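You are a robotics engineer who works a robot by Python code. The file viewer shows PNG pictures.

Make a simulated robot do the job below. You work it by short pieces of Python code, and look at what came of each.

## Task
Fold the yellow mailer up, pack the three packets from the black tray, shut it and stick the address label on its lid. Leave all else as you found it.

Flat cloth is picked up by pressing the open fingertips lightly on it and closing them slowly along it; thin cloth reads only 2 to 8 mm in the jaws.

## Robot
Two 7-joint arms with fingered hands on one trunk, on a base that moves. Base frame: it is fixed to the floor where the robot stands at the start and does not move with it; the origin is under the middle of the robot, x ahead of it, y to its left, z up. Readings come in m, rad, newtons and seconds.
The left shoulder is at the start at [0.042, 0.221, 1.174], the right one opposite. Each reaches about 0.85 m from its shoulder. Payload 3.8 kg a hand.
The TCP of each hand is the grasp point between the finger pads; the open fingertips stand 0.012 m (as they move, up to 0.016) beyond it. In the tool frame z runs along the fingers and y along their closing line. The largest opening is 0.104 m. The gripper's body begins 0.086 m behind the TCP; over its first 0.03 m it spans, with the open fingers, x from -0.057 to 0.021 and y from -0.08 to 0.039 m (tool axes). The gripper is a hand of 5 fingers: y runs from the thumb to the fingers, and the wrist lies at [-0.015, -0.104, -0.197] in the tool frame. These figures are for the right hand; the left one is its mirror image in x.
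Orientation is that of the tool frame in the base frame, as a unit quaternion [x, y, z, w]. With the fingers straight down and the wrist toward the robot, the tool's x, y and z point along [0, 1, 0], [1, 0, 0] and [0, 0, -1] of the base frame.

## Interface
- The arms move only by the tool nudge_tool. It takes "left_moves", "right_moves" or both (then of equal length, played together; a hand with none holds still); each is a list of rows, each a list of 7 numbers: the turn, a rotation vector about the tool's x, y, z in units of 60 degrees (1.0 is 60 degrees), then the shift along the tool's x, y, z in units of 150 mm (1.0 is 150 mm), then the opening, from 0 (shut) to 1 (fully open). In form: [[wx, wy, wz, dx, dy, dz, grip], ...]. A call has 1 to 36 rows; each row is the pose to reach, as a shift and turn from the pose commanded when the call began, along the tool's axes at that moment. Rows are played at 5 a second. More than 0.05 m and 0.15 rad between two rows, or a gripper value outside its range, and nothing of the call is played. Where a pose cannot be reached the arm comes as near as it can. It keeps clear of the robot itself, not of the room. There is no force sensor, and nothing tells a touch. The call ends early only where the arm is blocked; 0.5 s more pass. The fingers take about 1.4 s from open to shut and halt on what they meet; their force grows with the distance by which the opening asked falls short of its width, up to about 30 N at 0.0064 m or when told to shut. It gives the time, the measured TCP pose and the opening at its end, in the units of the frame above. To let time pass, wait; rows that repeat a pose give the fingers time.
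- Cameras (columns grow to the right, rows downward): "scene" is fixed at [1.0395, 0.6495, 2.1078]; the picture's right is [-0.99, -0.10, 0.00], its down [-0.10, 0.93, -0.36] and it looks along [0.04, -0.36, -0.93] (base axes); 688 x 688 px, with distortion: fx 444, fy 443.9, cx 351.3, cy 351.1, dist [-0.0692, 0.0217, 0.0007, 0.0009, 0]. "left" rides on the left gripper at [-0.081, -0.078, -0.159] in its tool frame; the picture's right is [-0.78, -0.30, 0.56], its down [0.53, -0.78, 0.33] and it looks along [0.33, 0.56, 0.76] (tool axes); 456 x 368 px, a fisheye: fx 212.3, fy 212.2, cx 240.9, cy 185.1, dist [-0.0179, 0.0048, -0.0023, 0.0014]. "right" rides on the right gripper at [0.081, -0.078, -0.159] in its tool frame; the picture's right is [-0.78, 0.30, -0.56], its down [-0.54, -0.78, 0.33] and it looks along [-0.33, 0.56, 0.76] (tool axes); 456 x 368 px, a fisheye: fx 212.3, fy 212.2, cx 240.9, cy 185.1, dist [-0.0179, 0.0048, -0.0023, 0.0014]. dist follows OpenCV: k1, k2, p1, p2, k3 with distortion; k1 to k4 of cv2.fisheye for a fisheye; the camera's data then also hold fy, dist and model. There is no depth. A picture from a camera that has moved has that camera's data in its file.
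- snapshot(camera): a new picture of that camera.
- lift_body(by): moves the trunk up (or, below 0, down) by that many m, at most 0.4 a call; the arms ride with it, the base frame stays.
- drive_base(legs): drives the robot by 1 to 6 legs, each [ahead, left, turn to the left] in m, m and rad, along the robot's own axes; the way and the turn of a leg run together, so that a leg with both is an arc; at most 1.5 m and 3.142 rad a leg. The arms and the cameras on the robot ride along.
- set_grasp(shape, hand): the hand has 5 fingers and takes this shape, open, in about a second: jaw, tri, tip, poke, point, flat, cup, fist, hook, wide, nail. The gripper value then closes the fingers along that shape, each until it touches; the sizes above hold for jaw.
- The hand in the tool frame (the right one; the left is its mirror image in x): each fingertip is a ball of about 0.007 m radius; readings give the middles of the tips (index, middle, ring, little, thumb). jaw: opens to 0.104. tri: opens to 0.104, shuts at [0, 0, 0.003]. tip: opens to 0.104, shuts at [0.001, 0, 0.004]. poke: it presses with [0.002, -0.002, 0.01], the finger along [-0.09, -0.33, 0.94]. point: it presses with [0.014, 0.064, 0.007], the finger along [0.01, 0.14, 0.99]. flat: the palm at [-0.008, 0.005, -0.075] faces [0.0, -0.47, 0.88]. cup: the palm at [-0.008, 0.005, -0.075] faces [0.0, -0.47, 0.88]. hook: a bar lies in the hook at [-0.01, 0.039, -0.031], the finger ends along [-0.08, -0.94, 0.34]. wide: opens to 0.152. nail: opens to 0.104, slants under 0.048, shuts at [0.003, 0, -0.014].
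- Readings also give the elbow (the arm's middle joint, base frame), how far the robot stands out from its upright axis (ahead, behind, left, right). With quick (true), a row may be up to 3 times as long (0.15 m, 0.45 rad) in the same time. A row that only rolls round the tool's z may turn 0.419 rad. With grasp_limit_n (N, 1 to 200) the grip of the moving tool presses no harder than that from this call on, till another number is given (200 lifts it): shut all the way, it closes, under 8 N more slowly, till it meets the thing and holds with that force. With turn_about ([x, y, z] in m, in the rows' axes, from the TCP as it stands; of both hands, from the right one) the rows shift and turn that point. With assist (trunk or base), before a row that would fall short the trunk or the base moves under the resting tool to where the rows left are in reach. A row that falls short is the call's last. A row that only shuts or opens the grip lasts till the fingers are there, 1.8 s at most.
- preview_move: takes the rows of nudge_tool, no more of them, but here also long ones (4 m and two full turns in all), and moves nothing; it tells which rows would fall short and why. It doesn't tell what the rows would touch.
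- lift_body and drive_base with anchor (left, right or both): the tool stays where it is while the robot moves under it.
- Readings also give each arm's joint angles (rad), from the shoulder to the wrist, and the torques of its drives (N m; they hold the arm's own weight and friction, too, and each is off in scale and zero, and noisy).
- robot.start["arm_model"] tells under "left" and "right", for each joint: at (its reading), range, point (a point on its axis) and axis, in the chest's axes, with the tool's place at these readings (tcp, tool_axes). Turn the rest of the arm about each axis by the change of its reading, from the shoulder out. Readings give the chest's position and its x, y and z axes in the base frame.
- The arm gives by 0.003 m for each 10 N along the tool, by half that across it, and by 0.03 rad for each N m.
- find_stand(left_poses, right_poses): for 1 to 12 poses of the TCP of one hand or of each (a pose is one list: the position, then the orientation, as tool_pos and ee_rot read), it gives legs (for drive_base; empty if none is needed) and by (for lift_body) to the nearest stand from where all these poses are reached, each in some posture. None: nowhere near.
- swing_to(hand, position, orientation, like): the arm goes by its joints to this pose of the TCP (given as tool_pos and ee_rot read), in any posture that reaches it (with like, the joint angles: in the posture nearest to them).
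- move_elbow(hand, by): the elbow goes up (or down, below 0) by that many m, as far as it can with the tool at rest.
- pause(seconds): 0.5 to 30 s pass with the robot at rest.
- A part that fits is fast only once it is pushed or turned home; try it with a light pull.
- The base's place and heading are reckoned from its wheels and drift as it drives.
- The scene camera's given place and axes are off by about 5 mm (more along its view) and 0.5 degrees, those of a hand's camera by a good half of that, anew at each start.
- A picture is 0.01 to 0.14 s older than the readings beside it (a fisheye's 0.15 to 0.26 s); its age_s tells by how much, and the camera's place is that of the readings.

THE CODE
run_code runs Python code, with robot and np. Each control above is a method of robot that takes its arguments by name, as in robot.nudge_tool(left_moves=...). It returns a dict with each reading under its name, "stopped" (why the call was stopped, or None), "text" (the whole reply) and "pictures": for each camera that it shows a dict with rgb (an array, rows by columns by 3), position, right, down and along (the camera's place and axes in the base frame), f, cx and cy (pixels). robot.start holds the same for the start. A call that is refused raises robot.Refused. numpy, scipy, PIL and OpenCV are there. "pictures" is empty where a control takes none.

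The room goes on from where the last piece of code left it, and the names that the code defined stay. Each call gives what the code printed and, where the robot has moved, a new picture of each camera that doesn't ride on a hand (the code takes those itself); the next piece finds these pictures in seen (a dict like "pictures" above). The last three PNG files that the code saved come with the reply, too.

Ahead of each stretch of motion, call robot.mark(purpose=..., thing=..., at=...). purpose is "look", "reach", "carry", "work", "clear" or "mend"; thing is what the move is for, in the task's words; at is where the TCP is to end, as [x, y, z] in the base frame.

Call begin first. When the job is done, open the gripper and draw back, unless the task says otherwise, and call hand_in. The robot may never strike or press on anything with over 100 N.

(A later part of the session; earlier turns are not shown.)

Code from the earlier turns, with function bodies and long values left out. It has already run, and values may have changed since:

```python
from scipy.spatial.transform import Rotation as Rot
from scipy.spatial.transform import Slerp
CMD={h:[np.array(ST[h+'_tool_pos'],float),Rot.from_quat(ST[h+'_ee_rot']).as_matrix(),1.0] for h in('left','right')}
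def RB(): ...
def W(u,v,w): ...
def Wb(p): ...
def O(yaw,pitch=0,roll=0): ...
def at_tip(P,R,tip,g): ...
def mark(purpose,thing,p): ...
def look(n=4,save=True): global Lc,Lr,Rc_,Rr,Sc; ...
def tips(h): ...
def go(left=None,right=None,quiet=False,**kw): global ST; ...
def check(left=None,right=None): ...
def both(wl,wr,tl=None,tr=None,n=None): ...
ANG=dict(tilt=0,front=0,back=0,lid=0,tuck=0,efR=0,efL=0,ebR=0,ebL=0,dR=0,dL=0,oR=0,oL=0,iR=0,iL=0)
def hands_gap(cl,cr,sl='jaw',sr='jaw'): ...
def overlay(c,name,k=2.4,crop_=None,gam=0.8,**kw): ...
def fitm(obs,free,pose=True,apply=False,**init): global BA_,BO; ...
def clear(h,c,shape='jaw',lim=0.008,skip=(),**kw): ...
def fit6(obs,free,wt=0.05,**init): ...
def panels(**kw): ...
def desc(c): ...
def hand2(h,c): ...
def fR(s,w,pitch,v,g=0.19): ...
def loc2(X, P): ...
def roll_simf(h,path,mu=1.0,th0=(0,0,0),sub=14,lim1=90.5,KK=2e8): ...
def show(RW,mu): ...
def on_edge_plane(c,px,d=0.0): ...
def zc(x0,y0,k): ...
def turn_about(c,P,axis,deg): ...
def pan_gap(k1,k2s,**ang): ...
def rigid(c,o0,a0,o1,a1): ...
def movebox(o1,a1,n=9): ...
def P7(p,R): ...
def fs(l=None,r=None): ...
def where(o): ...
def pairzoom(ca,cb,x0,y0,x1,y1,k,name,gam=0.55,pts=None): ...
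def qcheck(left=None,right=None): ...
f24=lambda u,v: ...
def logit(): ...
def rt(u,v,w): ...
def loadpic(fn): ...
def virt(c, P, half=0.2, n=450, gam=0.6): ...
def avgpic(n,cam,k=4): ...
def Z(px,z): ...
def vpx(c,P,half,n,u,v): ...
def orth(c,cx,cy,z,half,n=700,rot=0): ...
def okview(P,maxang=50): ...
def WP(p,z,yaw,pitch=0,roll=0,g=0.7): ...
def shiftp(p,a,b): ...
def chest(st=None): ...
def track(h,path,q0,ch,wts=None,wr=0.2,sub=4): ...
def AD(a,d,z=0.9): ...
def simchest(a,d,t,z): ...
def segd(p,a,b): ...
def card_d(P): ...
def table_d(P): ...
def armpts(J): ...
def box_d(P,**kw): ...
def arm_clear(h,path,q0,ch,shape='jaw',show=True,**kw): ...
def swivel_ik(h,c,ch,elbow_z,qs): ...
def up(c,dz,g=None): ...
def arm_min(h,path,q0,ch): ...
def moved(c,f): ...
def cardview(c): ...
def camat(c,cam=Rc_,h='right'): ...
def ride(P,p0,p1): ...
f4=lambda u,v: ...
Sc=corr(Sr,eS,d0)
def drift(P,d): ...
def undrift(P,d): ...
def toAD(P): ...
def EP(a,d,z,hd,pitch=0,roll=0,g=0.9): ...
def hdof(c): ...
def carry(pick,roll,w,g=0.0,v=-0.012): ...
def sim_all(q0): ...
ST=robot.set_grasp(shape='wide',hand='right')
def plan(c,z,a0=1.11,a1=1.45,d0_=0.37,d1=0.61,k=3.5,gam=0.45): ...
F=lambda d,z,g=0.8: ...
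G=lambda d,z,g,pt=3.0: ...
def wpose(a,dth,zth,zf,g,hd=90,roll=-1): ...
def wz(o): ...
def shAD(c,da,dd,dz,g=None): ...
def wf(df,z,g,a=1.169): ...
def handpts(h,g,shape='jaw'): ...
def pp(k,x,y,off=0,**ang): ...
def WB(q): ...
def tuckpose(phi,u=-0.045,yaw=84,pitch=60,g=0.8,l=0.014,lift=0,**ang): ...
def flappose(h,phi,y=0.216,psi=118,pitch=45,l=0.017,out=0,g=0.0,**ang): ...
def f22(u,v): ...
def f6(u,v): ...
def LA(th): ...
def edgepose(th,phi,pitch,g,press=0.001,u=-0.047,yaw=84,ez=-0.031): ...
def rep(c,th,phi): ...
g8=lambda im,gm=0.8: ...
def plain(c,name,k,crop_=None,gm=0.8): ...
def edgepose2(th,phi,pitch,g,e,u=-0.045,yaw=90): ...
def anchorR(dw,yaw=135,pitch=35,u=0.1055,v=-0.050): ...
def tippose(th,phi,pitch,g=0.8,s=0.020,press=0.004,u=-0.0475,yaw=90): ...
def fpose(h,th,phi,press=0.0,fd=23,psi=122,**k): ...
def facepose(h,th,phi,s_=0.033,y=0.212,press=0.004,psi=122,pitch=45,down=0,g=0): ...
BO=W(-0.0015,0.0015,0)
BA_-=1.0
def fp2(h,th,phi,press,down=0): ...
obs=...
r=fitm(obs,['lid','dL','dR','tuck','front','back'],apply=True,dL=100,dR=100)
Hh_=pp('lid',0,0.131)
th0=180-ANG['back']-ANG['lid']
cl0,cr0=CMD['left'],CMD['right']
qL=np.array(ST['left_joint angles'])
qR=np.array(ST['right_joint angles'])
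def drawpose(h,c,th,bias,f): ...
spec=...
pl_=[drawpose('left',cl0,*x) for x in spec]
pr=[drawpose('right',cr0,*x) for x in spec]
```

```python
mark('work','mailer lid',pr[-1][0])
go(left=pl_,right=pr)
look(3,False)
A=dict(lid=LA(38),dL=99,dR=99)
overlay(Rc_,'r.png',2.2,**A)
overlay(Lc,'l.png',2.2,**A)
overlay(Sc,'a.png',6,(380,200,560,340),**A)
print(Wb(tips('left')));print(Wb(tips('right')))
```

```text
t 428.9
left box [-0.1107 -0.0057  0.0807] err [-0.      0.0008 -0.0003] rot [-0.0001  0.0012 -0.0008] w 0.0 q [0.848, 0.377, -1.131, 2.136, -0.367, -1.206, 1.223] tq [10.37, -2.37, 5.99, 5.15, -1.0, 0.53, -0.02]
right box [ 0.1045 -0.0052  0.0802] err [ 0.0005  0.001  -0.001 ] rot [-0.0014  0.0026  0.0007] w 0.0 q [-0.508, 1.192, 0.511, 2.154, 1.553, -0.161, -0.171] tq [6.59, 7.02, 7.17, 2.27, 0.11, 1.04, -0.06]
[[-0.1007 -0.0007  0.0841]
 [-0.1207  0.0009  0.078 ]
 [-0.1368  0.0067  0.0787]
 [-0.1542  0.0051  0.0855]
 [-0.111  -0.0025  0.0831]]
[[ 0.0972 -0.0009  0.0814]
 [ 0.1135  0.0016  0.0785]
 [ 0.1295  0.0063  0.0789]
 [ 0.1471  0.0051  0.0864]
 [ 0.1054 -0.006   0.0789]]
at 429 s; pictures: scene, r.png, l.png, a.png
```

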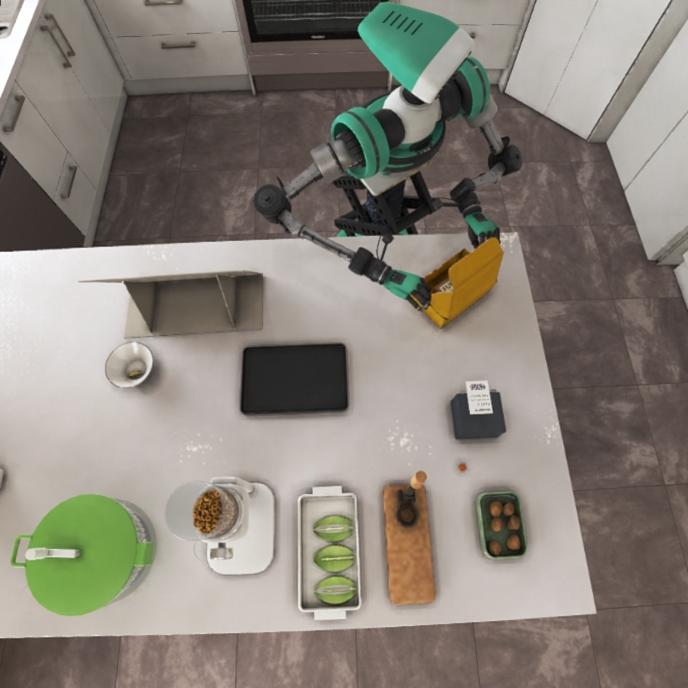

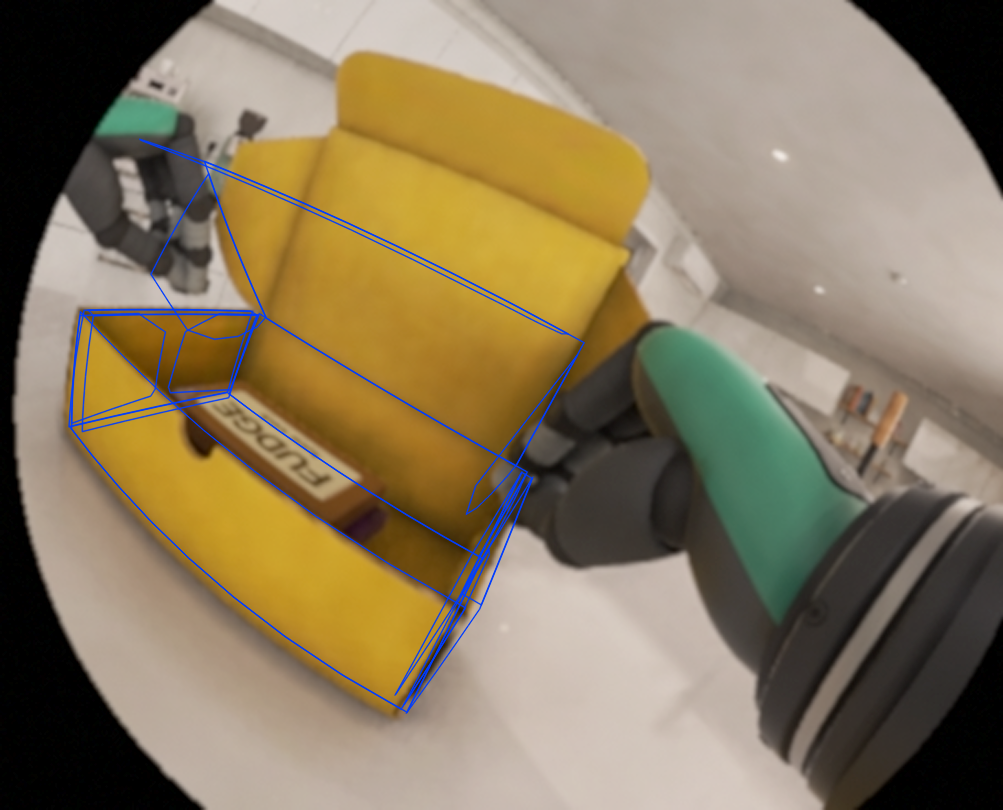

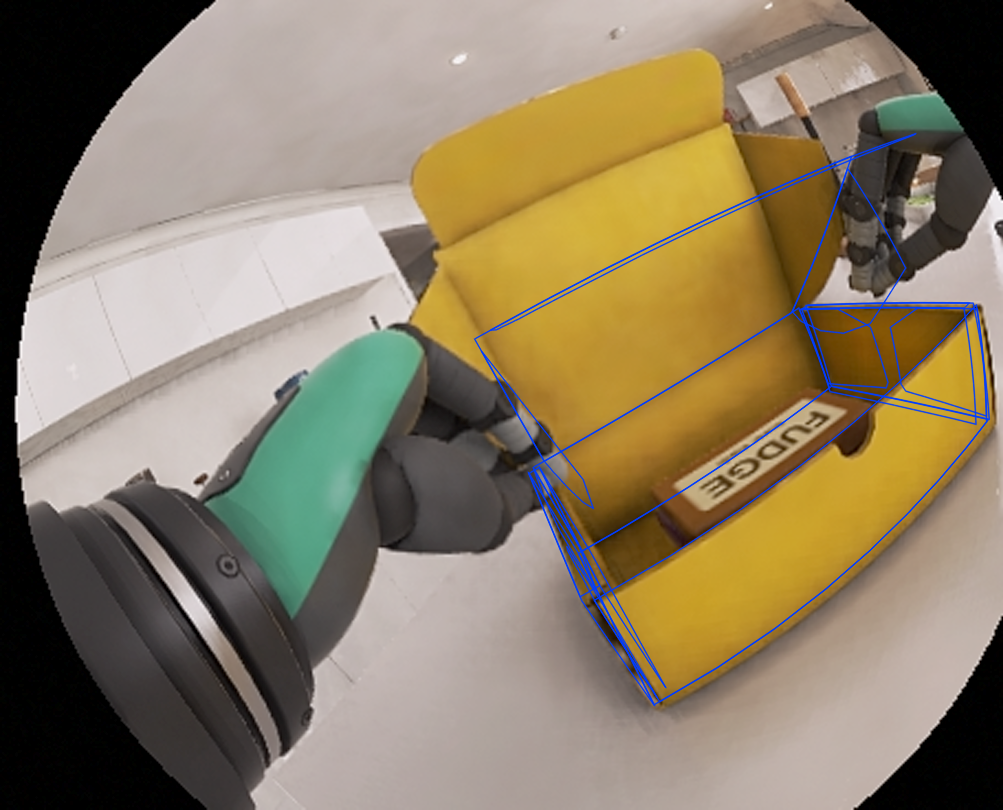

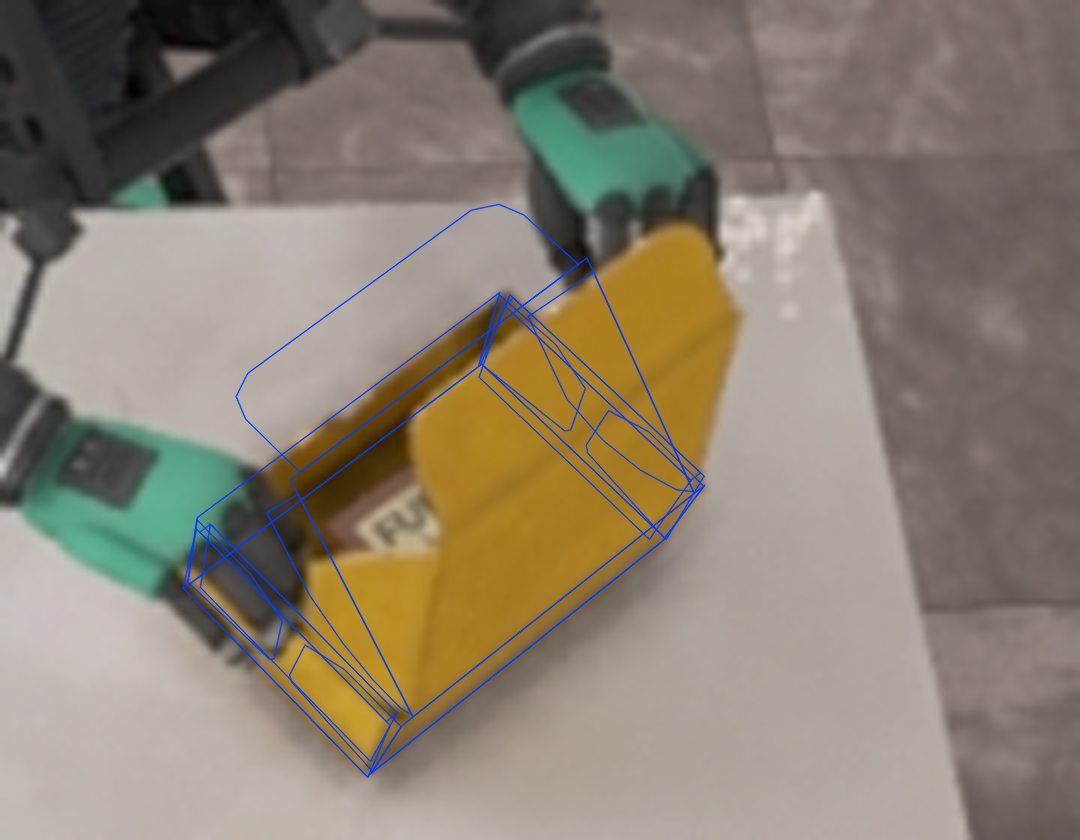

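```python
obs=[(Lc,'dR',(0.151,0.24),f22(821,141)),(Lc,'lid',(0.098,0.131),f22(795,312)),(Lc,'lid',(-0.098,0.265),f22(433,254)),(Lc,'lid',(0.098,0.265),f22(730,124)),(Lc,'base',(-0.108,-0.069),f22(662,708)),(Lc,'front',(0.1055,-0.133),f22(981,306)),(Lc,'base',(0.108,-0.069),f22(994,424)),
(Rc_,'dL',(-0.151,0.24),f22(240,142)),(Rc_,'lid',(0.098,0.265),f22(630,252)),(Rc_,'lid',(-0.098,0.131),f22(262,315)),(Rc_,'lid',(-0.098,0.265),f22(332,128)),(Rc_,'base',(0.108,-0.069),f22(398,715)),(Rc_,'front',(-0.1055,-0.133),f22(78,310)),(Rc_,'base',(-0.108,-0.069),f22(67,425)),
(Sc,'tuck',(0.087,0.314),f6(411,412)),(Sc,'tuck',(-0.087,0.314),f6(695,226)),(Sc,'base',(0.108,0.068),f6(370,775)),(Sc,'front',(-0.1055,-0.133),f6(507,295)),(Sc,'dR',(0.151,0.24),f6(311,563))]
r=fitm(obs,['lid','dL','dR','tuck','front','back'],apply=True,dL=48,dR=48);ANG.update(r);th0=180-ANG['back']-ANG['lid'];print(th0,toAD(BO),BA_)
overlay(Lc,'l.png',2.2);overlay(Rc_,'r.png',2.2)
def gripA(h,th,phi,thh=None,s_=0.038,Y=0.086,press=0.002,out=0,al=35,dU=-0.025,dN=0.0475,bias=0):
    # thumb tip on the dust flap, index behind the lid; thh: lid angle that sets the hand's orientation
    s=1 if h=='right' else -1;k='dR' if s>0 else 'dL';thh=th if thh is None else thh;t=np.radians(thh)
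    U=np.array([s,0,0.]);Yv=np.array([0,-np.cos(t),np.sin(t)]);N=np.array([0,np.sin(t),np.cos(t)])
    d=dU*U+dN*N;L=np.linalg.norm(d);d/=L;m=np.cross(Yv,d);m*=-np.sign(m@U)
    z=-np.cos(np.radians(al))*Yv+np.sin(np.radians(al))*m
    o=np.sqrt(L*L-0.006**2)/2;b=np.arcsin(0.006/L)*s;x0=np.cross(d,z);y=np.cos(b)*d-np.sin(b)*x0
    R=RB()@np.c_[np.cross(y,z),y,z];g=(o-0.007)/(0.076 if h=='right' else 0.052)
    P=pp(k,s*(0.098+s_),0.131+Y-bias,-(0.0085-press),**{'lid':LA(th),k:phi})+out*U
    return at_tip(WB(P),R,np.array([0,-o-0.0005,0.004]),g)
for th,ph,thh in[(79,50,70),(79,70,70),(79,85,70),(79,97,70),(65,97,63),(50,97,55),(37,97,48)]:
    A=dict(lid=LA(th),dL=ph,dR=ph)
    c=gripA('right',th,ph,thh);T=panels(**A)['lid'][0];o=0.007+0.076*c[2]
    print(th,ph,desc(c),'idx in lid',np.round((Wb(c[0]+c[1]@[0.006,o,0.005])-T[:3,3])@T[:3,:3],4),clear('right',c,lim=0.01,**A))
```

```text
du,dv mm, turn [-0.7 -2.6 -0.8] {'lid': np.float64(16.9), 'dL': np.float64(36.1), 'dR': np.float64(52.4), 'tuck': np.float64(32.1), 'front': np.float64(86.5), 'back': np.float64(84.3)} res [1.7 0.7 2.6 1.8 5.1 0.4 1.1 0.1 1.5 2.5 1.  0.9 0.1 0.3 3.5 0.3 1.7 1.3 0.9]
78.81837945370187 [0.796  0.2258 0.9   ] 43.28608487756294
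79 50 (array([0.1197, 0.0579, 0.1536]), 'yaw 121 pitch 17 g 0.26') idx in lid [ 0.1023  0.2236 -0.022 ] ['thumb-dR(out) -1']
79 70 (array([0.1095, 0.0493, 0.1519]), 'yaw 121 pitch 17 g 0.26') idx in lid [ 0.0922  0.2236 -0.0132] ['index-lid(out) 6', 'index-dR(out) 7', 'thumb-dR(out) -0']
79 85 (array([0.1002, 0.0453, 0.1512]), 'yaw 121 pitch 17 g 0.26') idx in lid [ 0.0829  0.2236 -0.0092] ['index-lid(out) 2', 'middle-lid(out) 8', 'index-tuck(out) 9', 'index-dR(in) 5', 'middle-dR(in) 8', 'thumb-dR(out) -0']
79 97 (array([0.0923, 0.044 , 0.1509]), 'yaw 121 pitch 17 g 0.26') idx in lid [ 0.0749  0.2236 -0.0078] ['index-lid(out) 1', 'middle-lid(out) 7', 'index-tuck(out) 5', 'index-dR(in) 5', 'middle-dR(in) 9', 'thumb-dR(out) -1']
65 97 (array([0.0923, 0.0255, 0.1383]), 'yaw 123 pitch 23 g 0.26') idx in lid [ 0.0749  0.2178 -0.0083] ['index-lid(out) 1', 'middle-lid(out) 6', 'index-dR(in) 9', 'middle-dR(in) 9', 'thumb-dR(out) -1']
50 97 (array([0.0923, 0.0099, 0.1208]), 'yaw 126 pitch 30 g 0.26') idx in lid [ 0.0749  0.212  -0.008 ] ['index-lid(out) 1', 'middle-lid(out) 5', 'middle-dR(in) 8', 'thumb-dR(out) -1']
37 97 (array([0.0923, 0.0007, 0.103 ]), 'yaw 127 pitch 36 g 0.26') idx in lid [ 0.0749  0.2071 -0.0072] ['index-lid(out) 1', 'middle-lid(out) 3', 'ring-lid(out) 9', 'middle-dR(in) 6', 'ring-dR(out) 9', 'thumb-dR(out) -1']
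at 429 s; pictures: l.png, r.png
```

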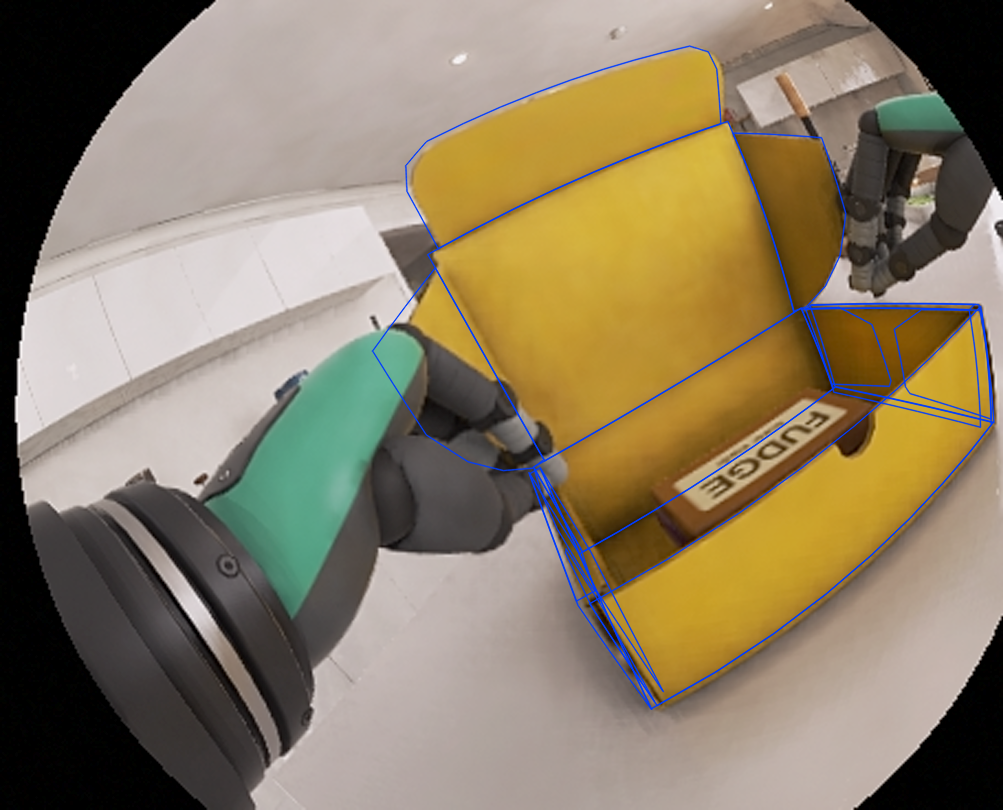

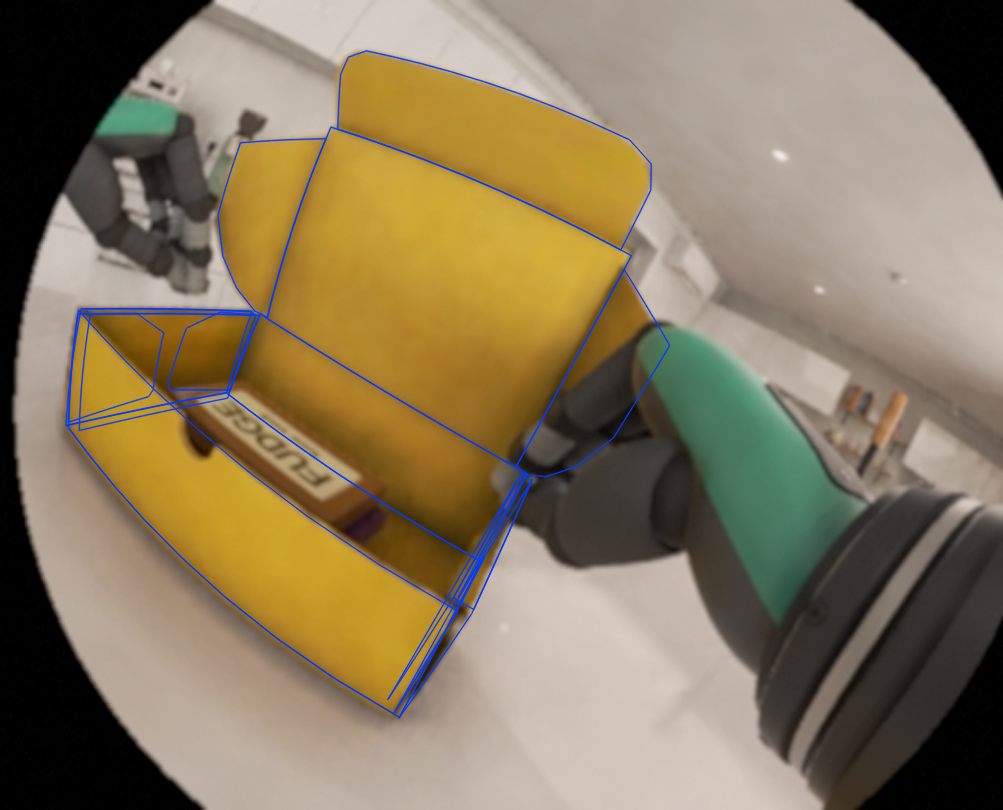

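```python
ANG['dL']=40
def wayA(h):
    s=1 if h=='right' else -1;ph=50 if s>0 else 40
    sb=gripA(h,79,ph,70,out=0.011);c=CMD[h];Rs=Slerp([0,1],Rot.from_matrix([c[1],sb[1]]))
    return [[W(s*0.135,-0.012,0.10),Rs(0.2).as_matrix(),0.1*sb[2]],[W(s*0.178,0.005,0.128),Rs(0.55).as_matrix(),0.6*sb[2]],[W(s*0.172,0.05,0.15),Rs(0.85).as_matrix(),sb[2]],sb]
pl_,pr=both(wayA('left'),wayA('right'))
for a,b in zip(pl_,pr): print(desc(a),clear('left',a,lim=0.01),desc(b),clear('right',b,lim=0.01))
fut=[(79,70,70),(79,97,70),(65,97,63),(50,97,55),(37,97,48)]
fl=[gripA('left',*x) for x in fut];fr=[gripA('right',*x) for x in fut]
qL=np.array(ST['left_joint angles']);qR=np.array(ST['right_joint angles'])
o=arm_clear('left',pl_+fl,qL,chest());print(np.round([x[0] for x in o],2)[::3]);o=arm_clear('right',pr+fr,qR,chest());print(np.round([x[0] for x in o],2)[::2])
print([hands_gap(a,b) for a,b in zip(fl,fr)])
print(check(left=pl_+fl,right=pr+fr))
```

```text
(array([-0.1223, -0.0103,  0.0904]), 'yaw 69 pitch 42 g 0.01') [] (array([ 0.1205, -0.0091,  0.0906]), 'yaw 112 pitch 42 g 0.01') ['middle-dR(in) 8']
(array([-0.1436, -0.0107,  0.106 ]), 'yaw 67 pitch 37 g 0.06') [] (array([ 0.1445, -0.0108,  0.1063]), 'yaw 114 pitch 37 g 0.04') []
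(array([-0.1673, -0.0021,  0.1199]), 'yaw 65 pitch 32 g 0.16') [] (array([ 0.1683, -0.0022,  0.1204]), 'yaw 116 pitch 32 g 0.12') []
(array([-0.1815,  0.0125,  0.1336]), 'yaw 63 pitch 27 g 0.27') [] (array([0.1817, 0.0143, 0.1345]), 'yaw 118 pitch 27 g 0.19') []
(array([-0.1771,  0.0422,  0.1472]), 'yaw 61 pitch 22 g 0.37') [] (array([0.1763, 0.0444, 0.1481]), 'yaw 119 pitch 22 g 0.25') []
(array([-0.1495,  0.0604,  0.1538]), 'yaw 60 pitch 18 g 0.38') [] (array([0.1459, 0.0576, 0.1532]), 'yaw 120 pitch 18 g 0.26') []
(array([-0.1345,  0.0634,  0.1547]), 'yaw 59 pitch 17 g 0.38') ['thumb-dL(out) 7'] (array([0.1307, 0.0579, 0.1536]), 'yaw 121 pitch 17 g 0.26') ['thumb-dR(out) 10']
{'arm-table': '113 wrist@0', 'arm-card': '626 wrist@0', 'hand-card': '570 cam@0', 'arm-box': '114 wrist@8', 'hand-box': '-8 ring@11'} Jmargin 0.26 J4@1 err 0.0000 elbow end [ 0.5  -0.28  0.97] q [ 1.    0.47 -1.    2.07  0.31 -0.94  0.95]
[[ 0.86  0.43 -1.08  2.2  -0.23 -1.21  1.19]
 [ 1.02  0.64 -0.81  2.16  0.6  -1.12  0.96]
 [ 1.24  0.42 -0.82  1.73  0.96 -1.13  0.74]
 [ 1.18  0.39 -0.91  1.89  0.71 -1.09  0.89]]
{'arm-table': '76 elbow@0', 'arm-card': '130 elbow@2', 'hand-card': '204 cuff@2', 'arm-box': '116 wrist@8', 'hand-box': '-9 middle@10'} Jmargin 0.00 J5@5 err 0.0000 elbow end [1.31 0.04 1.11] q [-0.34  1.47  0.42  1.92  2.49 -0.51 -0.85]
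[[-0.49  1.15  0.59  2.13  1.75 -0.33 -0.33]
 [-0.32  1.3   0.6   1.86  2.09 -0.7  -0.46]
 [-0.44  1.87  0.47  1.46  2.82 -0.8  -0.77]
 [-0.59  2.02  0.58  1.4   2.86 -0.85 -0.68]
 [-0.5   1.99  0.53  1.57  2.8  -0.74 -0.59]
 [-0.34  1.63  0.43  1.85  2.55 -0.56 -0.72]]
['index-index 171', 'index-index 137', 'index-index 137', 'index-index 137', 'index-index 137']
True
at 429 s; pictures: scene
```

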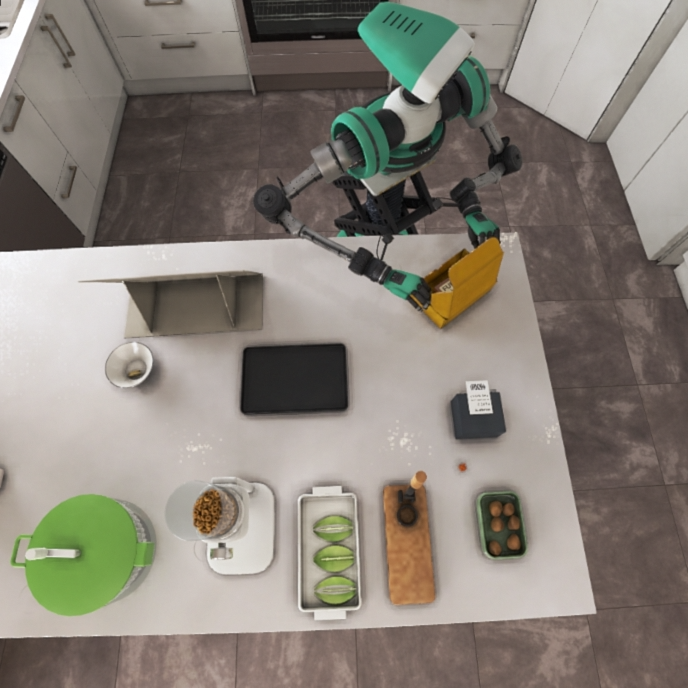

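```python
for al,thh0 in[(25,70),(25,60),(30,58)]:
    fut=[(79,70,thh0),(79,97,thh0),(65,97,thh0-4),(50,97,thh0-10),(37,97,thh0-16)]
    fr=[gripA('right',*x,al=al) for x in fut]
    def wayA(h):
        s=1 if h=='right' else -1;ph=50 if s>0 else 40
        sb=gripA(h,79,ph,thh0,out=0.011,al=al);c=CMD[h];Rs=Slerp([0,1],Rot.from_matrix([c[1],sb[1]]))
        return [[W(s*0.135,-0.014,0.10),Rs(0.2).as_matrix(),0.1*sb[2]],[W(s*0.178,0.005,0.128),Rs(0.55).as_matrix(),0.6*sb[2]],[W(s*0.170,0.05,0.15),Rs(0.85).as_matrix(),sb[2]],sb]
    pl_,pr=both(wayA('left'),wayA('right'))
    o=arm_clear('right',pr+fr,qR,chest());print(al,thh0,np.round([x[0][4] for x in o],2))
    for x,c in zip(fut,fr): print('  ',clear('right',c,lim=0.007,lid=LA(x[0]),dR=x[1]))
```

```text
{'arm-table': '78 elbow@0', 'arm-card': '123 elbow@10', 'hand-card': '209 cuff@2', 'arm-box': '107 wrist@7', 'hand-box': '-9 ring@10'} Jmargin 0.28 J5@4 err 0.0000 elbow end [1.31 0.03 1.08] q [-0.13  1.36  0.32  2.02  1.86 -0.56 -0.33]
25 70 [1.72 1.88 2.06 2.43 2.58 2.58 2.52 2.49 2.36 2.12 1.86]
   ['index-lid(out) 6', 'index-dR(out) 6', 'thumb-dR(out) -1']
   ['index-lid(out) 1', 'middle-lid(out) 7', 'index-tuck(out) 1', 'index-dR(in) 6', 'thumb-dR(out) -1']
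   ['index-lid(out) 1', 'middle-lid(out) 6', 'thumb-dR(out) -1']
   ['index-lid(out) 1', 'middle-lid(out) 4', 'middle-dR(in) 7', 'thumb-dR(out) -1']
   ['index-lid(out) -1', 'middle-lid(out) 2', 'middle-dR(in) 5', 'thumb-dR(out) -1']
{'arm-table': '75 elbow@0', 'arm-card': '130 elbow@2', 'hand-card': '204 cuff@2', 'arm-box': '115 wrist@7', 'hand-box': '-9 thumb@6'} Jmargin 0.00 J5@10 err 0.0001 elbow end [1.32 0.02 1.15] q [ 1.16  1.7  -1.19  2.08  2.86 -0.21 -1.3 ]
25 60 [1.72 1.89 2.07 2.45 2.62 2.61 2.54 2.51 2.33 2.53 2.86]
   ['index-lid(out) 0', 'index-tuck(out) 5', 'index-dR(out) 1', 'thumb-dR(out) -1']
   ['index-lid(out) -7', 'middle-lid(out) 6', 'index-tuck(out) -7', 'index-dR(in) 5', 'thumb-dR(out) -1']
   ['index-lid(out) 1', 'middle-lid(out) 7', 'index-tuck(out) 1', 'index-dR(in) 6', 'thumb-dR(out) -1']
   ['index-lid(out) 1', 'middle-lid(out) 6', 'thumb-dR(out) -1']
   ['index-lid(out) 1', 'middle-lid(out) 5', 'thumb-dR(out) -1']
{'arm-table': '73 elbow@0', 'arm-card': '127 fore@2', 'hand-card': '199 cuff@2', 'arm-box': '119 wrist@7', 'hand-box': '-8 thumb@6'} Jmargin 0.00 J5@10 err 0.0138 elbow end [1.32 0.02 1.14] q [ 1.46  1.67 -1.48  2.02  2.86 -0.31 -1.35]
30 58 [1.75 1.94 2.13 2.69 2.85 2.85 2.8  2.78 2.64 2.78 2.86]
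   ['index-lid(out) 1', 'index-tuck(out) 6', 'index-dR(out) 1', 'thumb-dR(out) -1']
   ['index-lid(out) -7', 'middle-lid(out) 6', 'index-tuck(out) -7', 'index-dR(in) 3', 'thumb-dR(out) -1']
   ['index-lid(out) 0', 'middle-lid(out) 7', 'index-tuck(out) 1', 'index-dR(in) 4', 'thumb-dR(out) -1']
   ['index-lid(out) 1', 'middle-lid(out) 6', 'thumb-dR(out) -1']
   ['index-lid(out) 1', 'middle-lid(out) 5', 'thumb-dR(out) -1']
at 429 s; pictures: none, as the robot has not moved
```

```python
KA=dict(al=25,dU=-0.023,dN=0.0485)
def wayA(h):
    s=1 if h=='right' else -1;ph=50 if s>0 else 41
    sb=gripA(h,79,ph,73,out=0.011,**KA);c=CMD[h];Rs=Slerp([0,1],Rot.from_matrix([c[1],sb[1]]))
    return [[W(s*0.132,-0.017,0.098),Rs(0.15).as_matrix(),0.0],[W(s*0.179,0.002,0.126),Rs(0.55).as_matrix(),0.6*sb[2]],[W(s*0.172,0.05,0.15),Rs(0.85).as_matrix(),sb[2]],sb]
pl_,pr=both(wayA('left'),wayA('right'),n=8)
o=arm_clear('right',pr,qR,chest())
for a,b in zip(pl_,pr): print(clear('left',a,lim=0.01),clear('right',b,lim=0.01))
mark('mend','mailer dust flaps',pr[-1][0])
go(left=pl_,right=pr)
look(3,False)
overlay(Rc_,'r.png',2.2)
overlay(Lc,'l.png',2.2)
overlay(Sc,'a.png',6,(380,200,560,340))
print(Wb(tips('left')));print(Wb(tips('right')));print(np.round(ST['left_fingertips'],4),np.round(ST['right_fingertips'],4))
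```

```text
{'arm-table': '78 elbow@0', 'arm-card': '134 elbow@3', 'hand-card': '208 cuff@3', 'arm-box': '131 wrist@0', 'hand-box': '11 thumb@7'} Jmargin 0.34 J5@6 err 0.0000 elbow end [1.24 0.09 1.22] q [-0.51  1.96  0.6   1.54  2.53 -0.74 -0.43]
[] []
[] []
[] []
[] []
[] []
[] []
[] []
['thumb-dL(out) 6'] ['thumb-dR(out) 10']
t 431.2
left box [-0.1347  0.0632  0.1542] err [ 0.0002 -0.      0.0001] rot [-0.0003  0.002  -0.0045] w 0.0374 q [1.264, 0.339, -0.827, 1.733, 0.791, -1.306, 0.791] tq [14.91, -0.77, 7.09, 3.26, -0.32, 0.8, -0.07]
right box [0.1323 0.0597 0.1526] err [ 0.0008  0.0013 -0.0006] rot [-0.0045  0.0007 -0.0058] w 0.0378 q [-0.522, 1.96, 0.616, 1.538, 2.515, -0.738, -0.426] tq [12.35, 6.97, 7.94, -2.03, 0.43, 0.78, -0.03]
[[-0.118   0.0864  0.1578]
 [-0.1327  0.093   0.153 ]
 [-0.1491  0.0995  0.1519]
 [-0.1665  0.106   0.1577]
 [-0.1436  0.0373  0.1453]]
[[0.1166 0.0815 0.1573]
 [0.1317 0.0887 0.1511]
 [0.1477 0.0959 0.1491]
 [0.1647 0.1022 0.1564]
 [0.14   0.0339 0.143 ]]
[[-0.0063  0.0276  0.0051]
 [ 0.0105  0.0276  0.0046]
 [ 0.0275  0.0277 -0.0001]
 [ 0.0433  0.0291 -0.0115]
 [ 0.0001 -0.0287  0.0025]] [[ 0.0066  0.0262  0.0036]
 [-0.0113  0.0264  0.0042]
 [-0.0285  0.0273  0.0006]
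 [-0.0433  0.0292 -0.012 ]
 [ 0.0003 -0.0284  0.0036]]
at 431 s; pictures: scene, r.png, l.png, a.png
```

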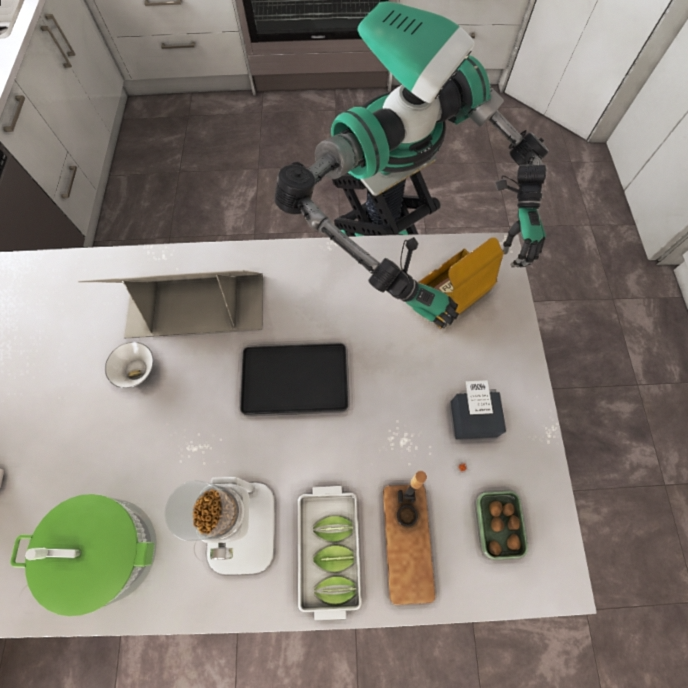

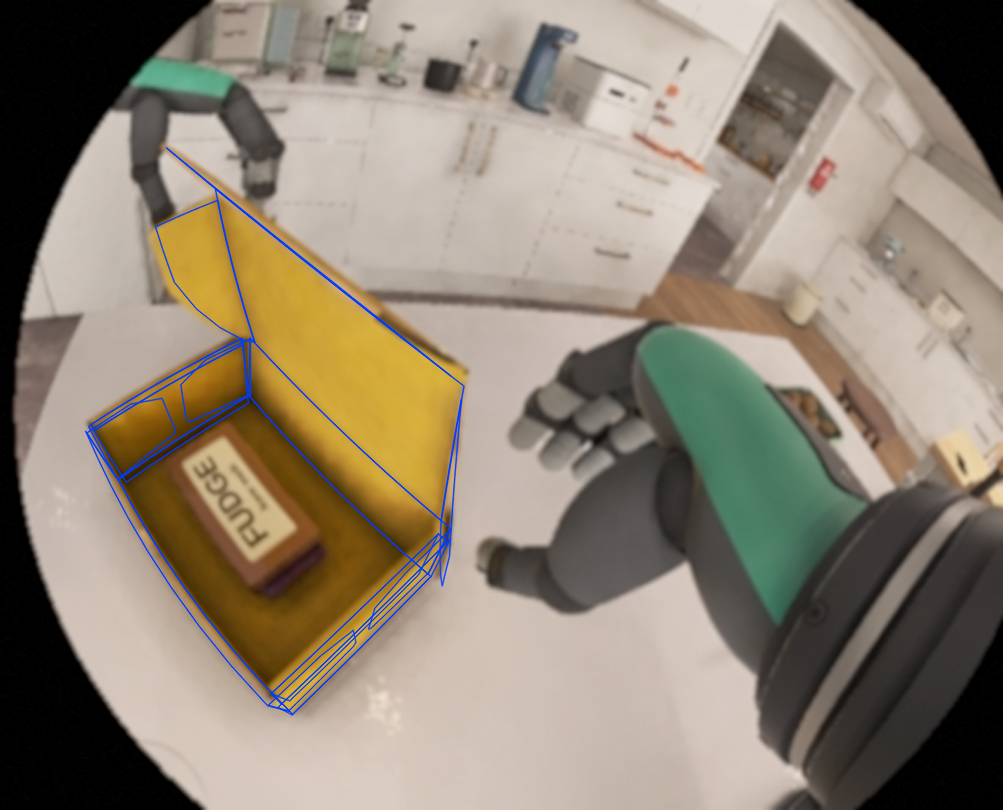

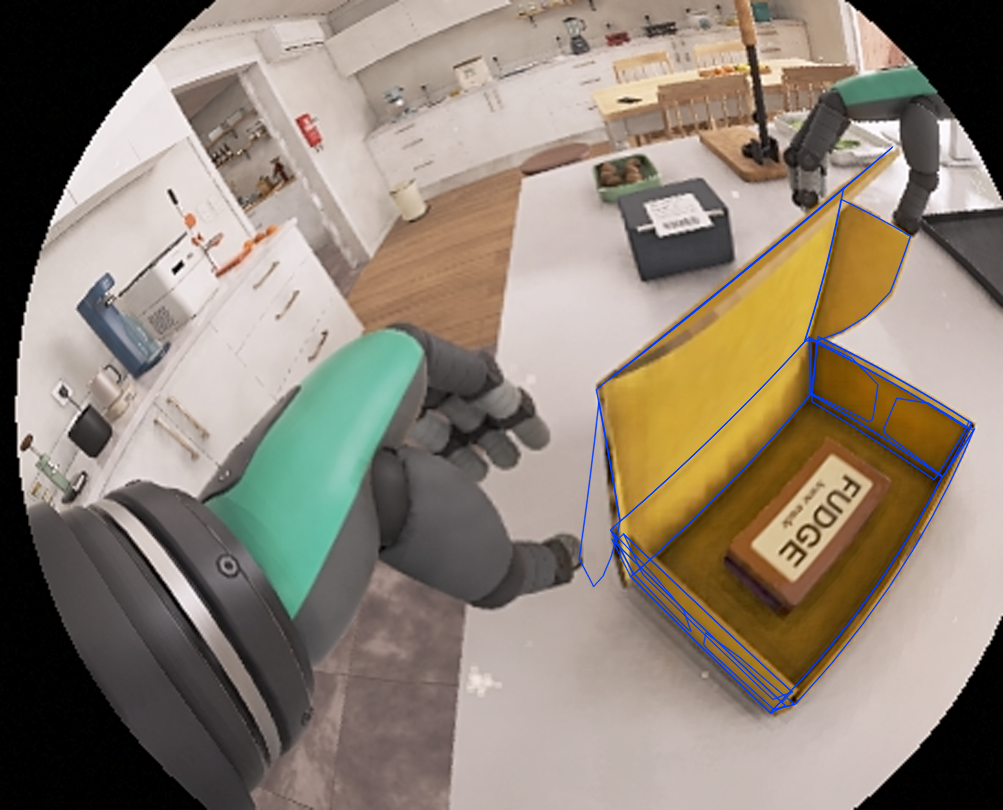

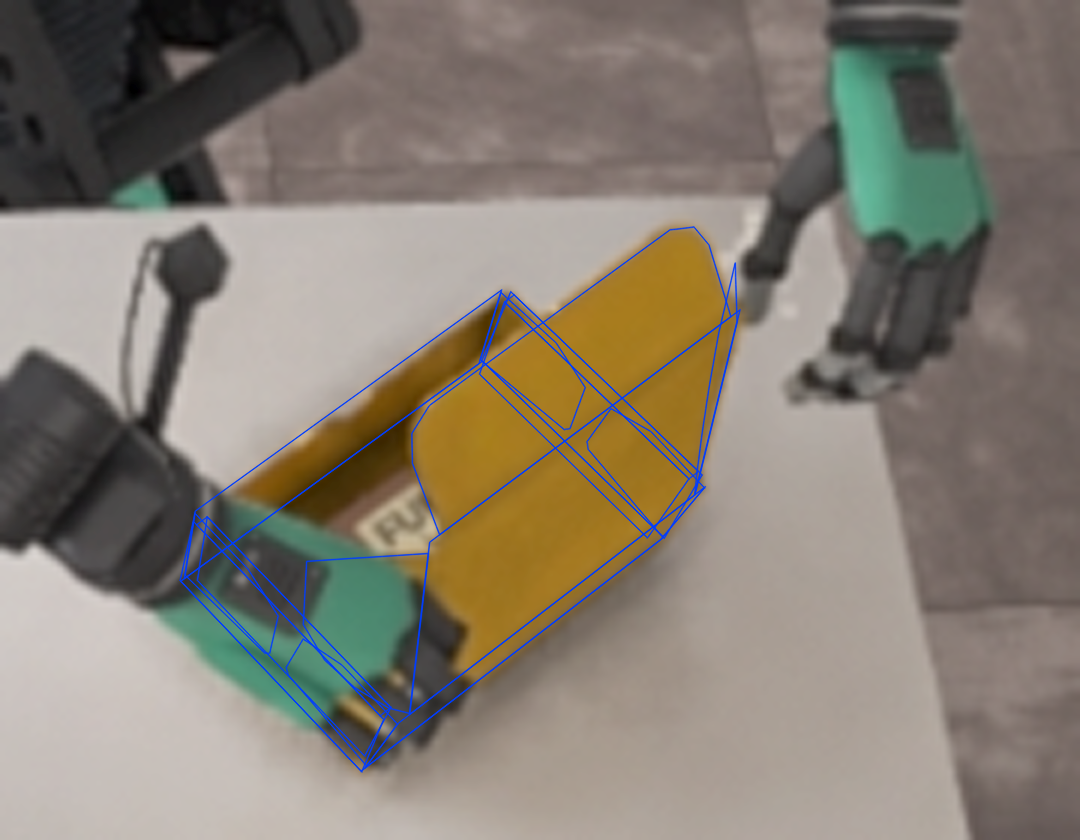

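```python
ANG.update(dL=53,dR=53)
sq=[(79,54,73,0.003),(79,65,73,0),(79,77,73,0),(79,89,73,0),(79,97,73,0)]
pl_=[gripA('left',a,b,c,out=d,**KA) for a,b,c,d in sq];pr=[gripA('right',a,b,c,out=d,**KA) for a,b,c,d in sq]
mark('work','mailer dust flaps',pr[-1][0])
go(left=pl_,right=pr)
look(3,False)
A=dict(dL=97,dR=97)
overlay(Rc_,'r.png',2.2,**A)
overlay(Lc,'l.png',2.2,**A)
overlay(Sc,'a.png',6,(380,200,560,340),**A)
print(Wb(tips('left')));print(Wb(tips('right')));print(np.round(ST['left_fingertips'],4),np.round(ST['right_fingertips'],4))
```

```text
t 432.6
left box [-0.0941  0.045   0.1499] err [-0.001   0.0006 -0.0006] rot [-0.0013  0.0047 -0.0025] w 0.0381 q [1.274, 0.25, -0.88, 1.733, 0.71, -1.332, 0.873] tq [14.13, -1.72, 6.13, 3.99, -0.3, 1.36, 0.15]
right box [0.0944 0.046  0.1499] err [ 0.0014  0.0016 -0.0006] rot [-0.0023  0.     -0.0045] w 0.0389 q [-0.44, 1.95, 0.555, 1.693, 2.417, -0.651, -0.288] tq [11.59, 7.08, 8.3, -1.63, 0.7, 0.69, 0.0]
[[-0.0774  0.0682  0.1535]
 [-0.0921  0.0748  0.1486]
 [-0.1085  0.0812  0.1476]
 [-0.1259  0.0877  0.1535]
 [-0.1037  0.0207  0.1405]]
[[0.0787 0.0678 0.1547]
 [0.0939 0.075  0.1484]
 [0.1098 0.0822 0.1465]
 [0.1267 0.0886 0.1538]
 [0.1032 0.021  0.1402]]
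[[-0.0063  0.0276  0.0051]
 [ 0.0105  0.0276  0.0046]
 [ 0.0275  0.0277 -0.0001]
 [ 0.0433  0.0291 -0.0115]
 [ 0.0016 -0.0276  0.0029]] [[ 0.0066  0.0262  0.0036]
 [-0.0113  0.0264  0.0042]
 [-0.0285  0.0273  0.0006]
 [-0.0433  0.0292 -0.012 ]
 [-0.0009 -0.0281  0.0033]]
at 433 s; pictures: scene, r.png, l.png, a.png
```

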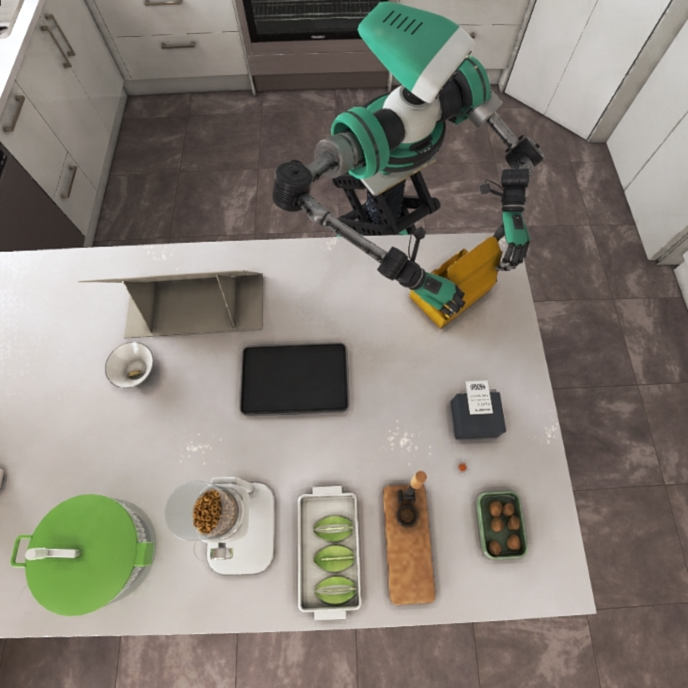

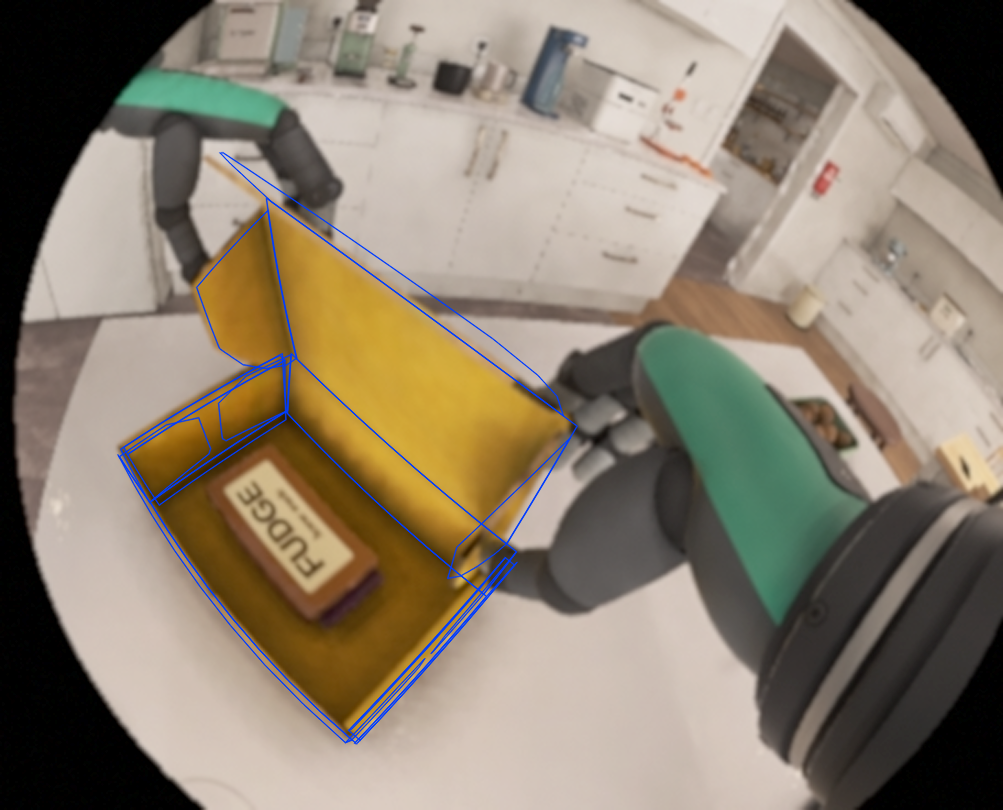

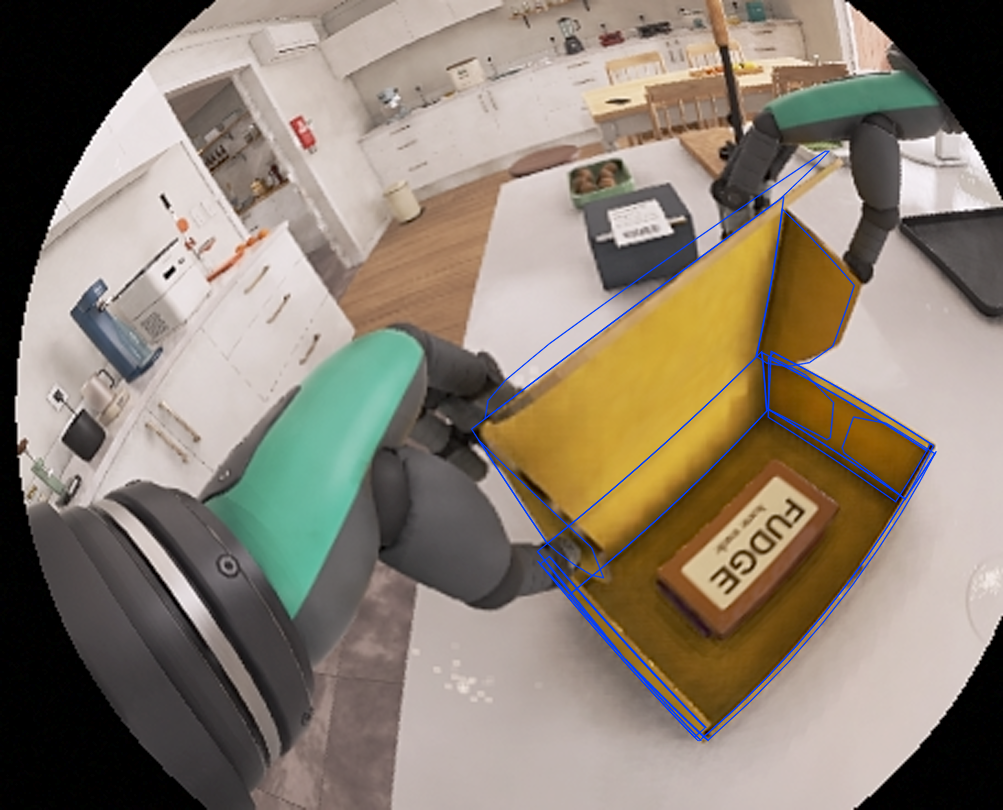

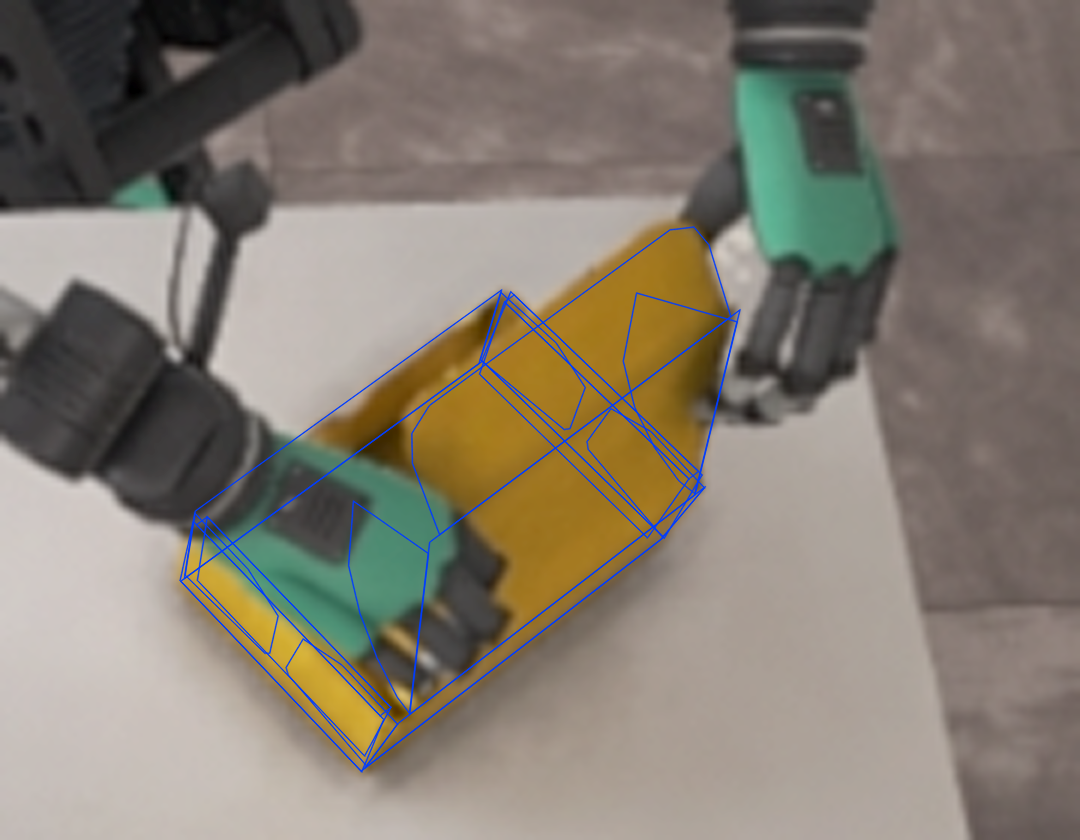

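```python
dn=[(76,99,72),(71,100,70),(64,100,67),(58,100,64),(54,100,62)]
pl_=[gripA('left',a,b,c,bias=0.001,**KA) for a,b,c in dn];pr=[gripA('right',a,b+1,c,bias=0.001,**KA) for a,b,c in dn]
mark('work','mailer lid',gripA('right',36,100,54,**KA)[0])
go(left=pl_,right=pr)
look(3,False)
A=dict(dL=97,dR=97,lid=LA(54))
overlay(Rc_,'r.png',2.2,**A)
overlay(Lc,'l.png',2.2,**A)
overlay(Sc,'a.png',6,(380,200,560,340),**A)
print(np.round(ST['left_fingertips'],4),np.round(ST['right_fingertips'],4))
```

```text
t 434.1
left box [-0.0912  0.0136  0.1248] err [-0.0002 -0.0015  0.0009] rot [-0.0005  0.0001 -0.0003] w 0.0394 q [1.15, 0.332, -0.972, 1.96, 0.449, -1.251, 0.963] tq [13.06, -1.85, 6.01, 3.14, -0.38, 0.83, 0.05]
right box [0.09   0.0157 0.1246] err [-0.0003  0.0006  0.0007] rot [-0.0011 -0.002  -0.0044] w 0.039 q [-0.253, 1.651, 0.401, 1.937, 2.086, -0.515, -0.239] tq [8.33, 9.05, 7.55, 0.07, 0.48, 0.54, -0.06]
[[-0.0063  0.0276  0.0051]
 [ 0.0105  0.0276  0.0046]
 [ 0.0275  0.0277 -0.0001]
 [ 0.0433  0.0291 -0.0115]
 [-0.0006 -0.0286  0.0032]] [[ 0.0066  0.0262  0.0036]
 [-0.0113  0.0264  0.0042]
 [-0.0285  0.0273  0.0006]
 [-0.0433  0.0292 -0.012 ]
 [ 0.0011 -0.0271  0.0032]]
at 434 s; pictures: scene, r.png, l.png, a.png
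```

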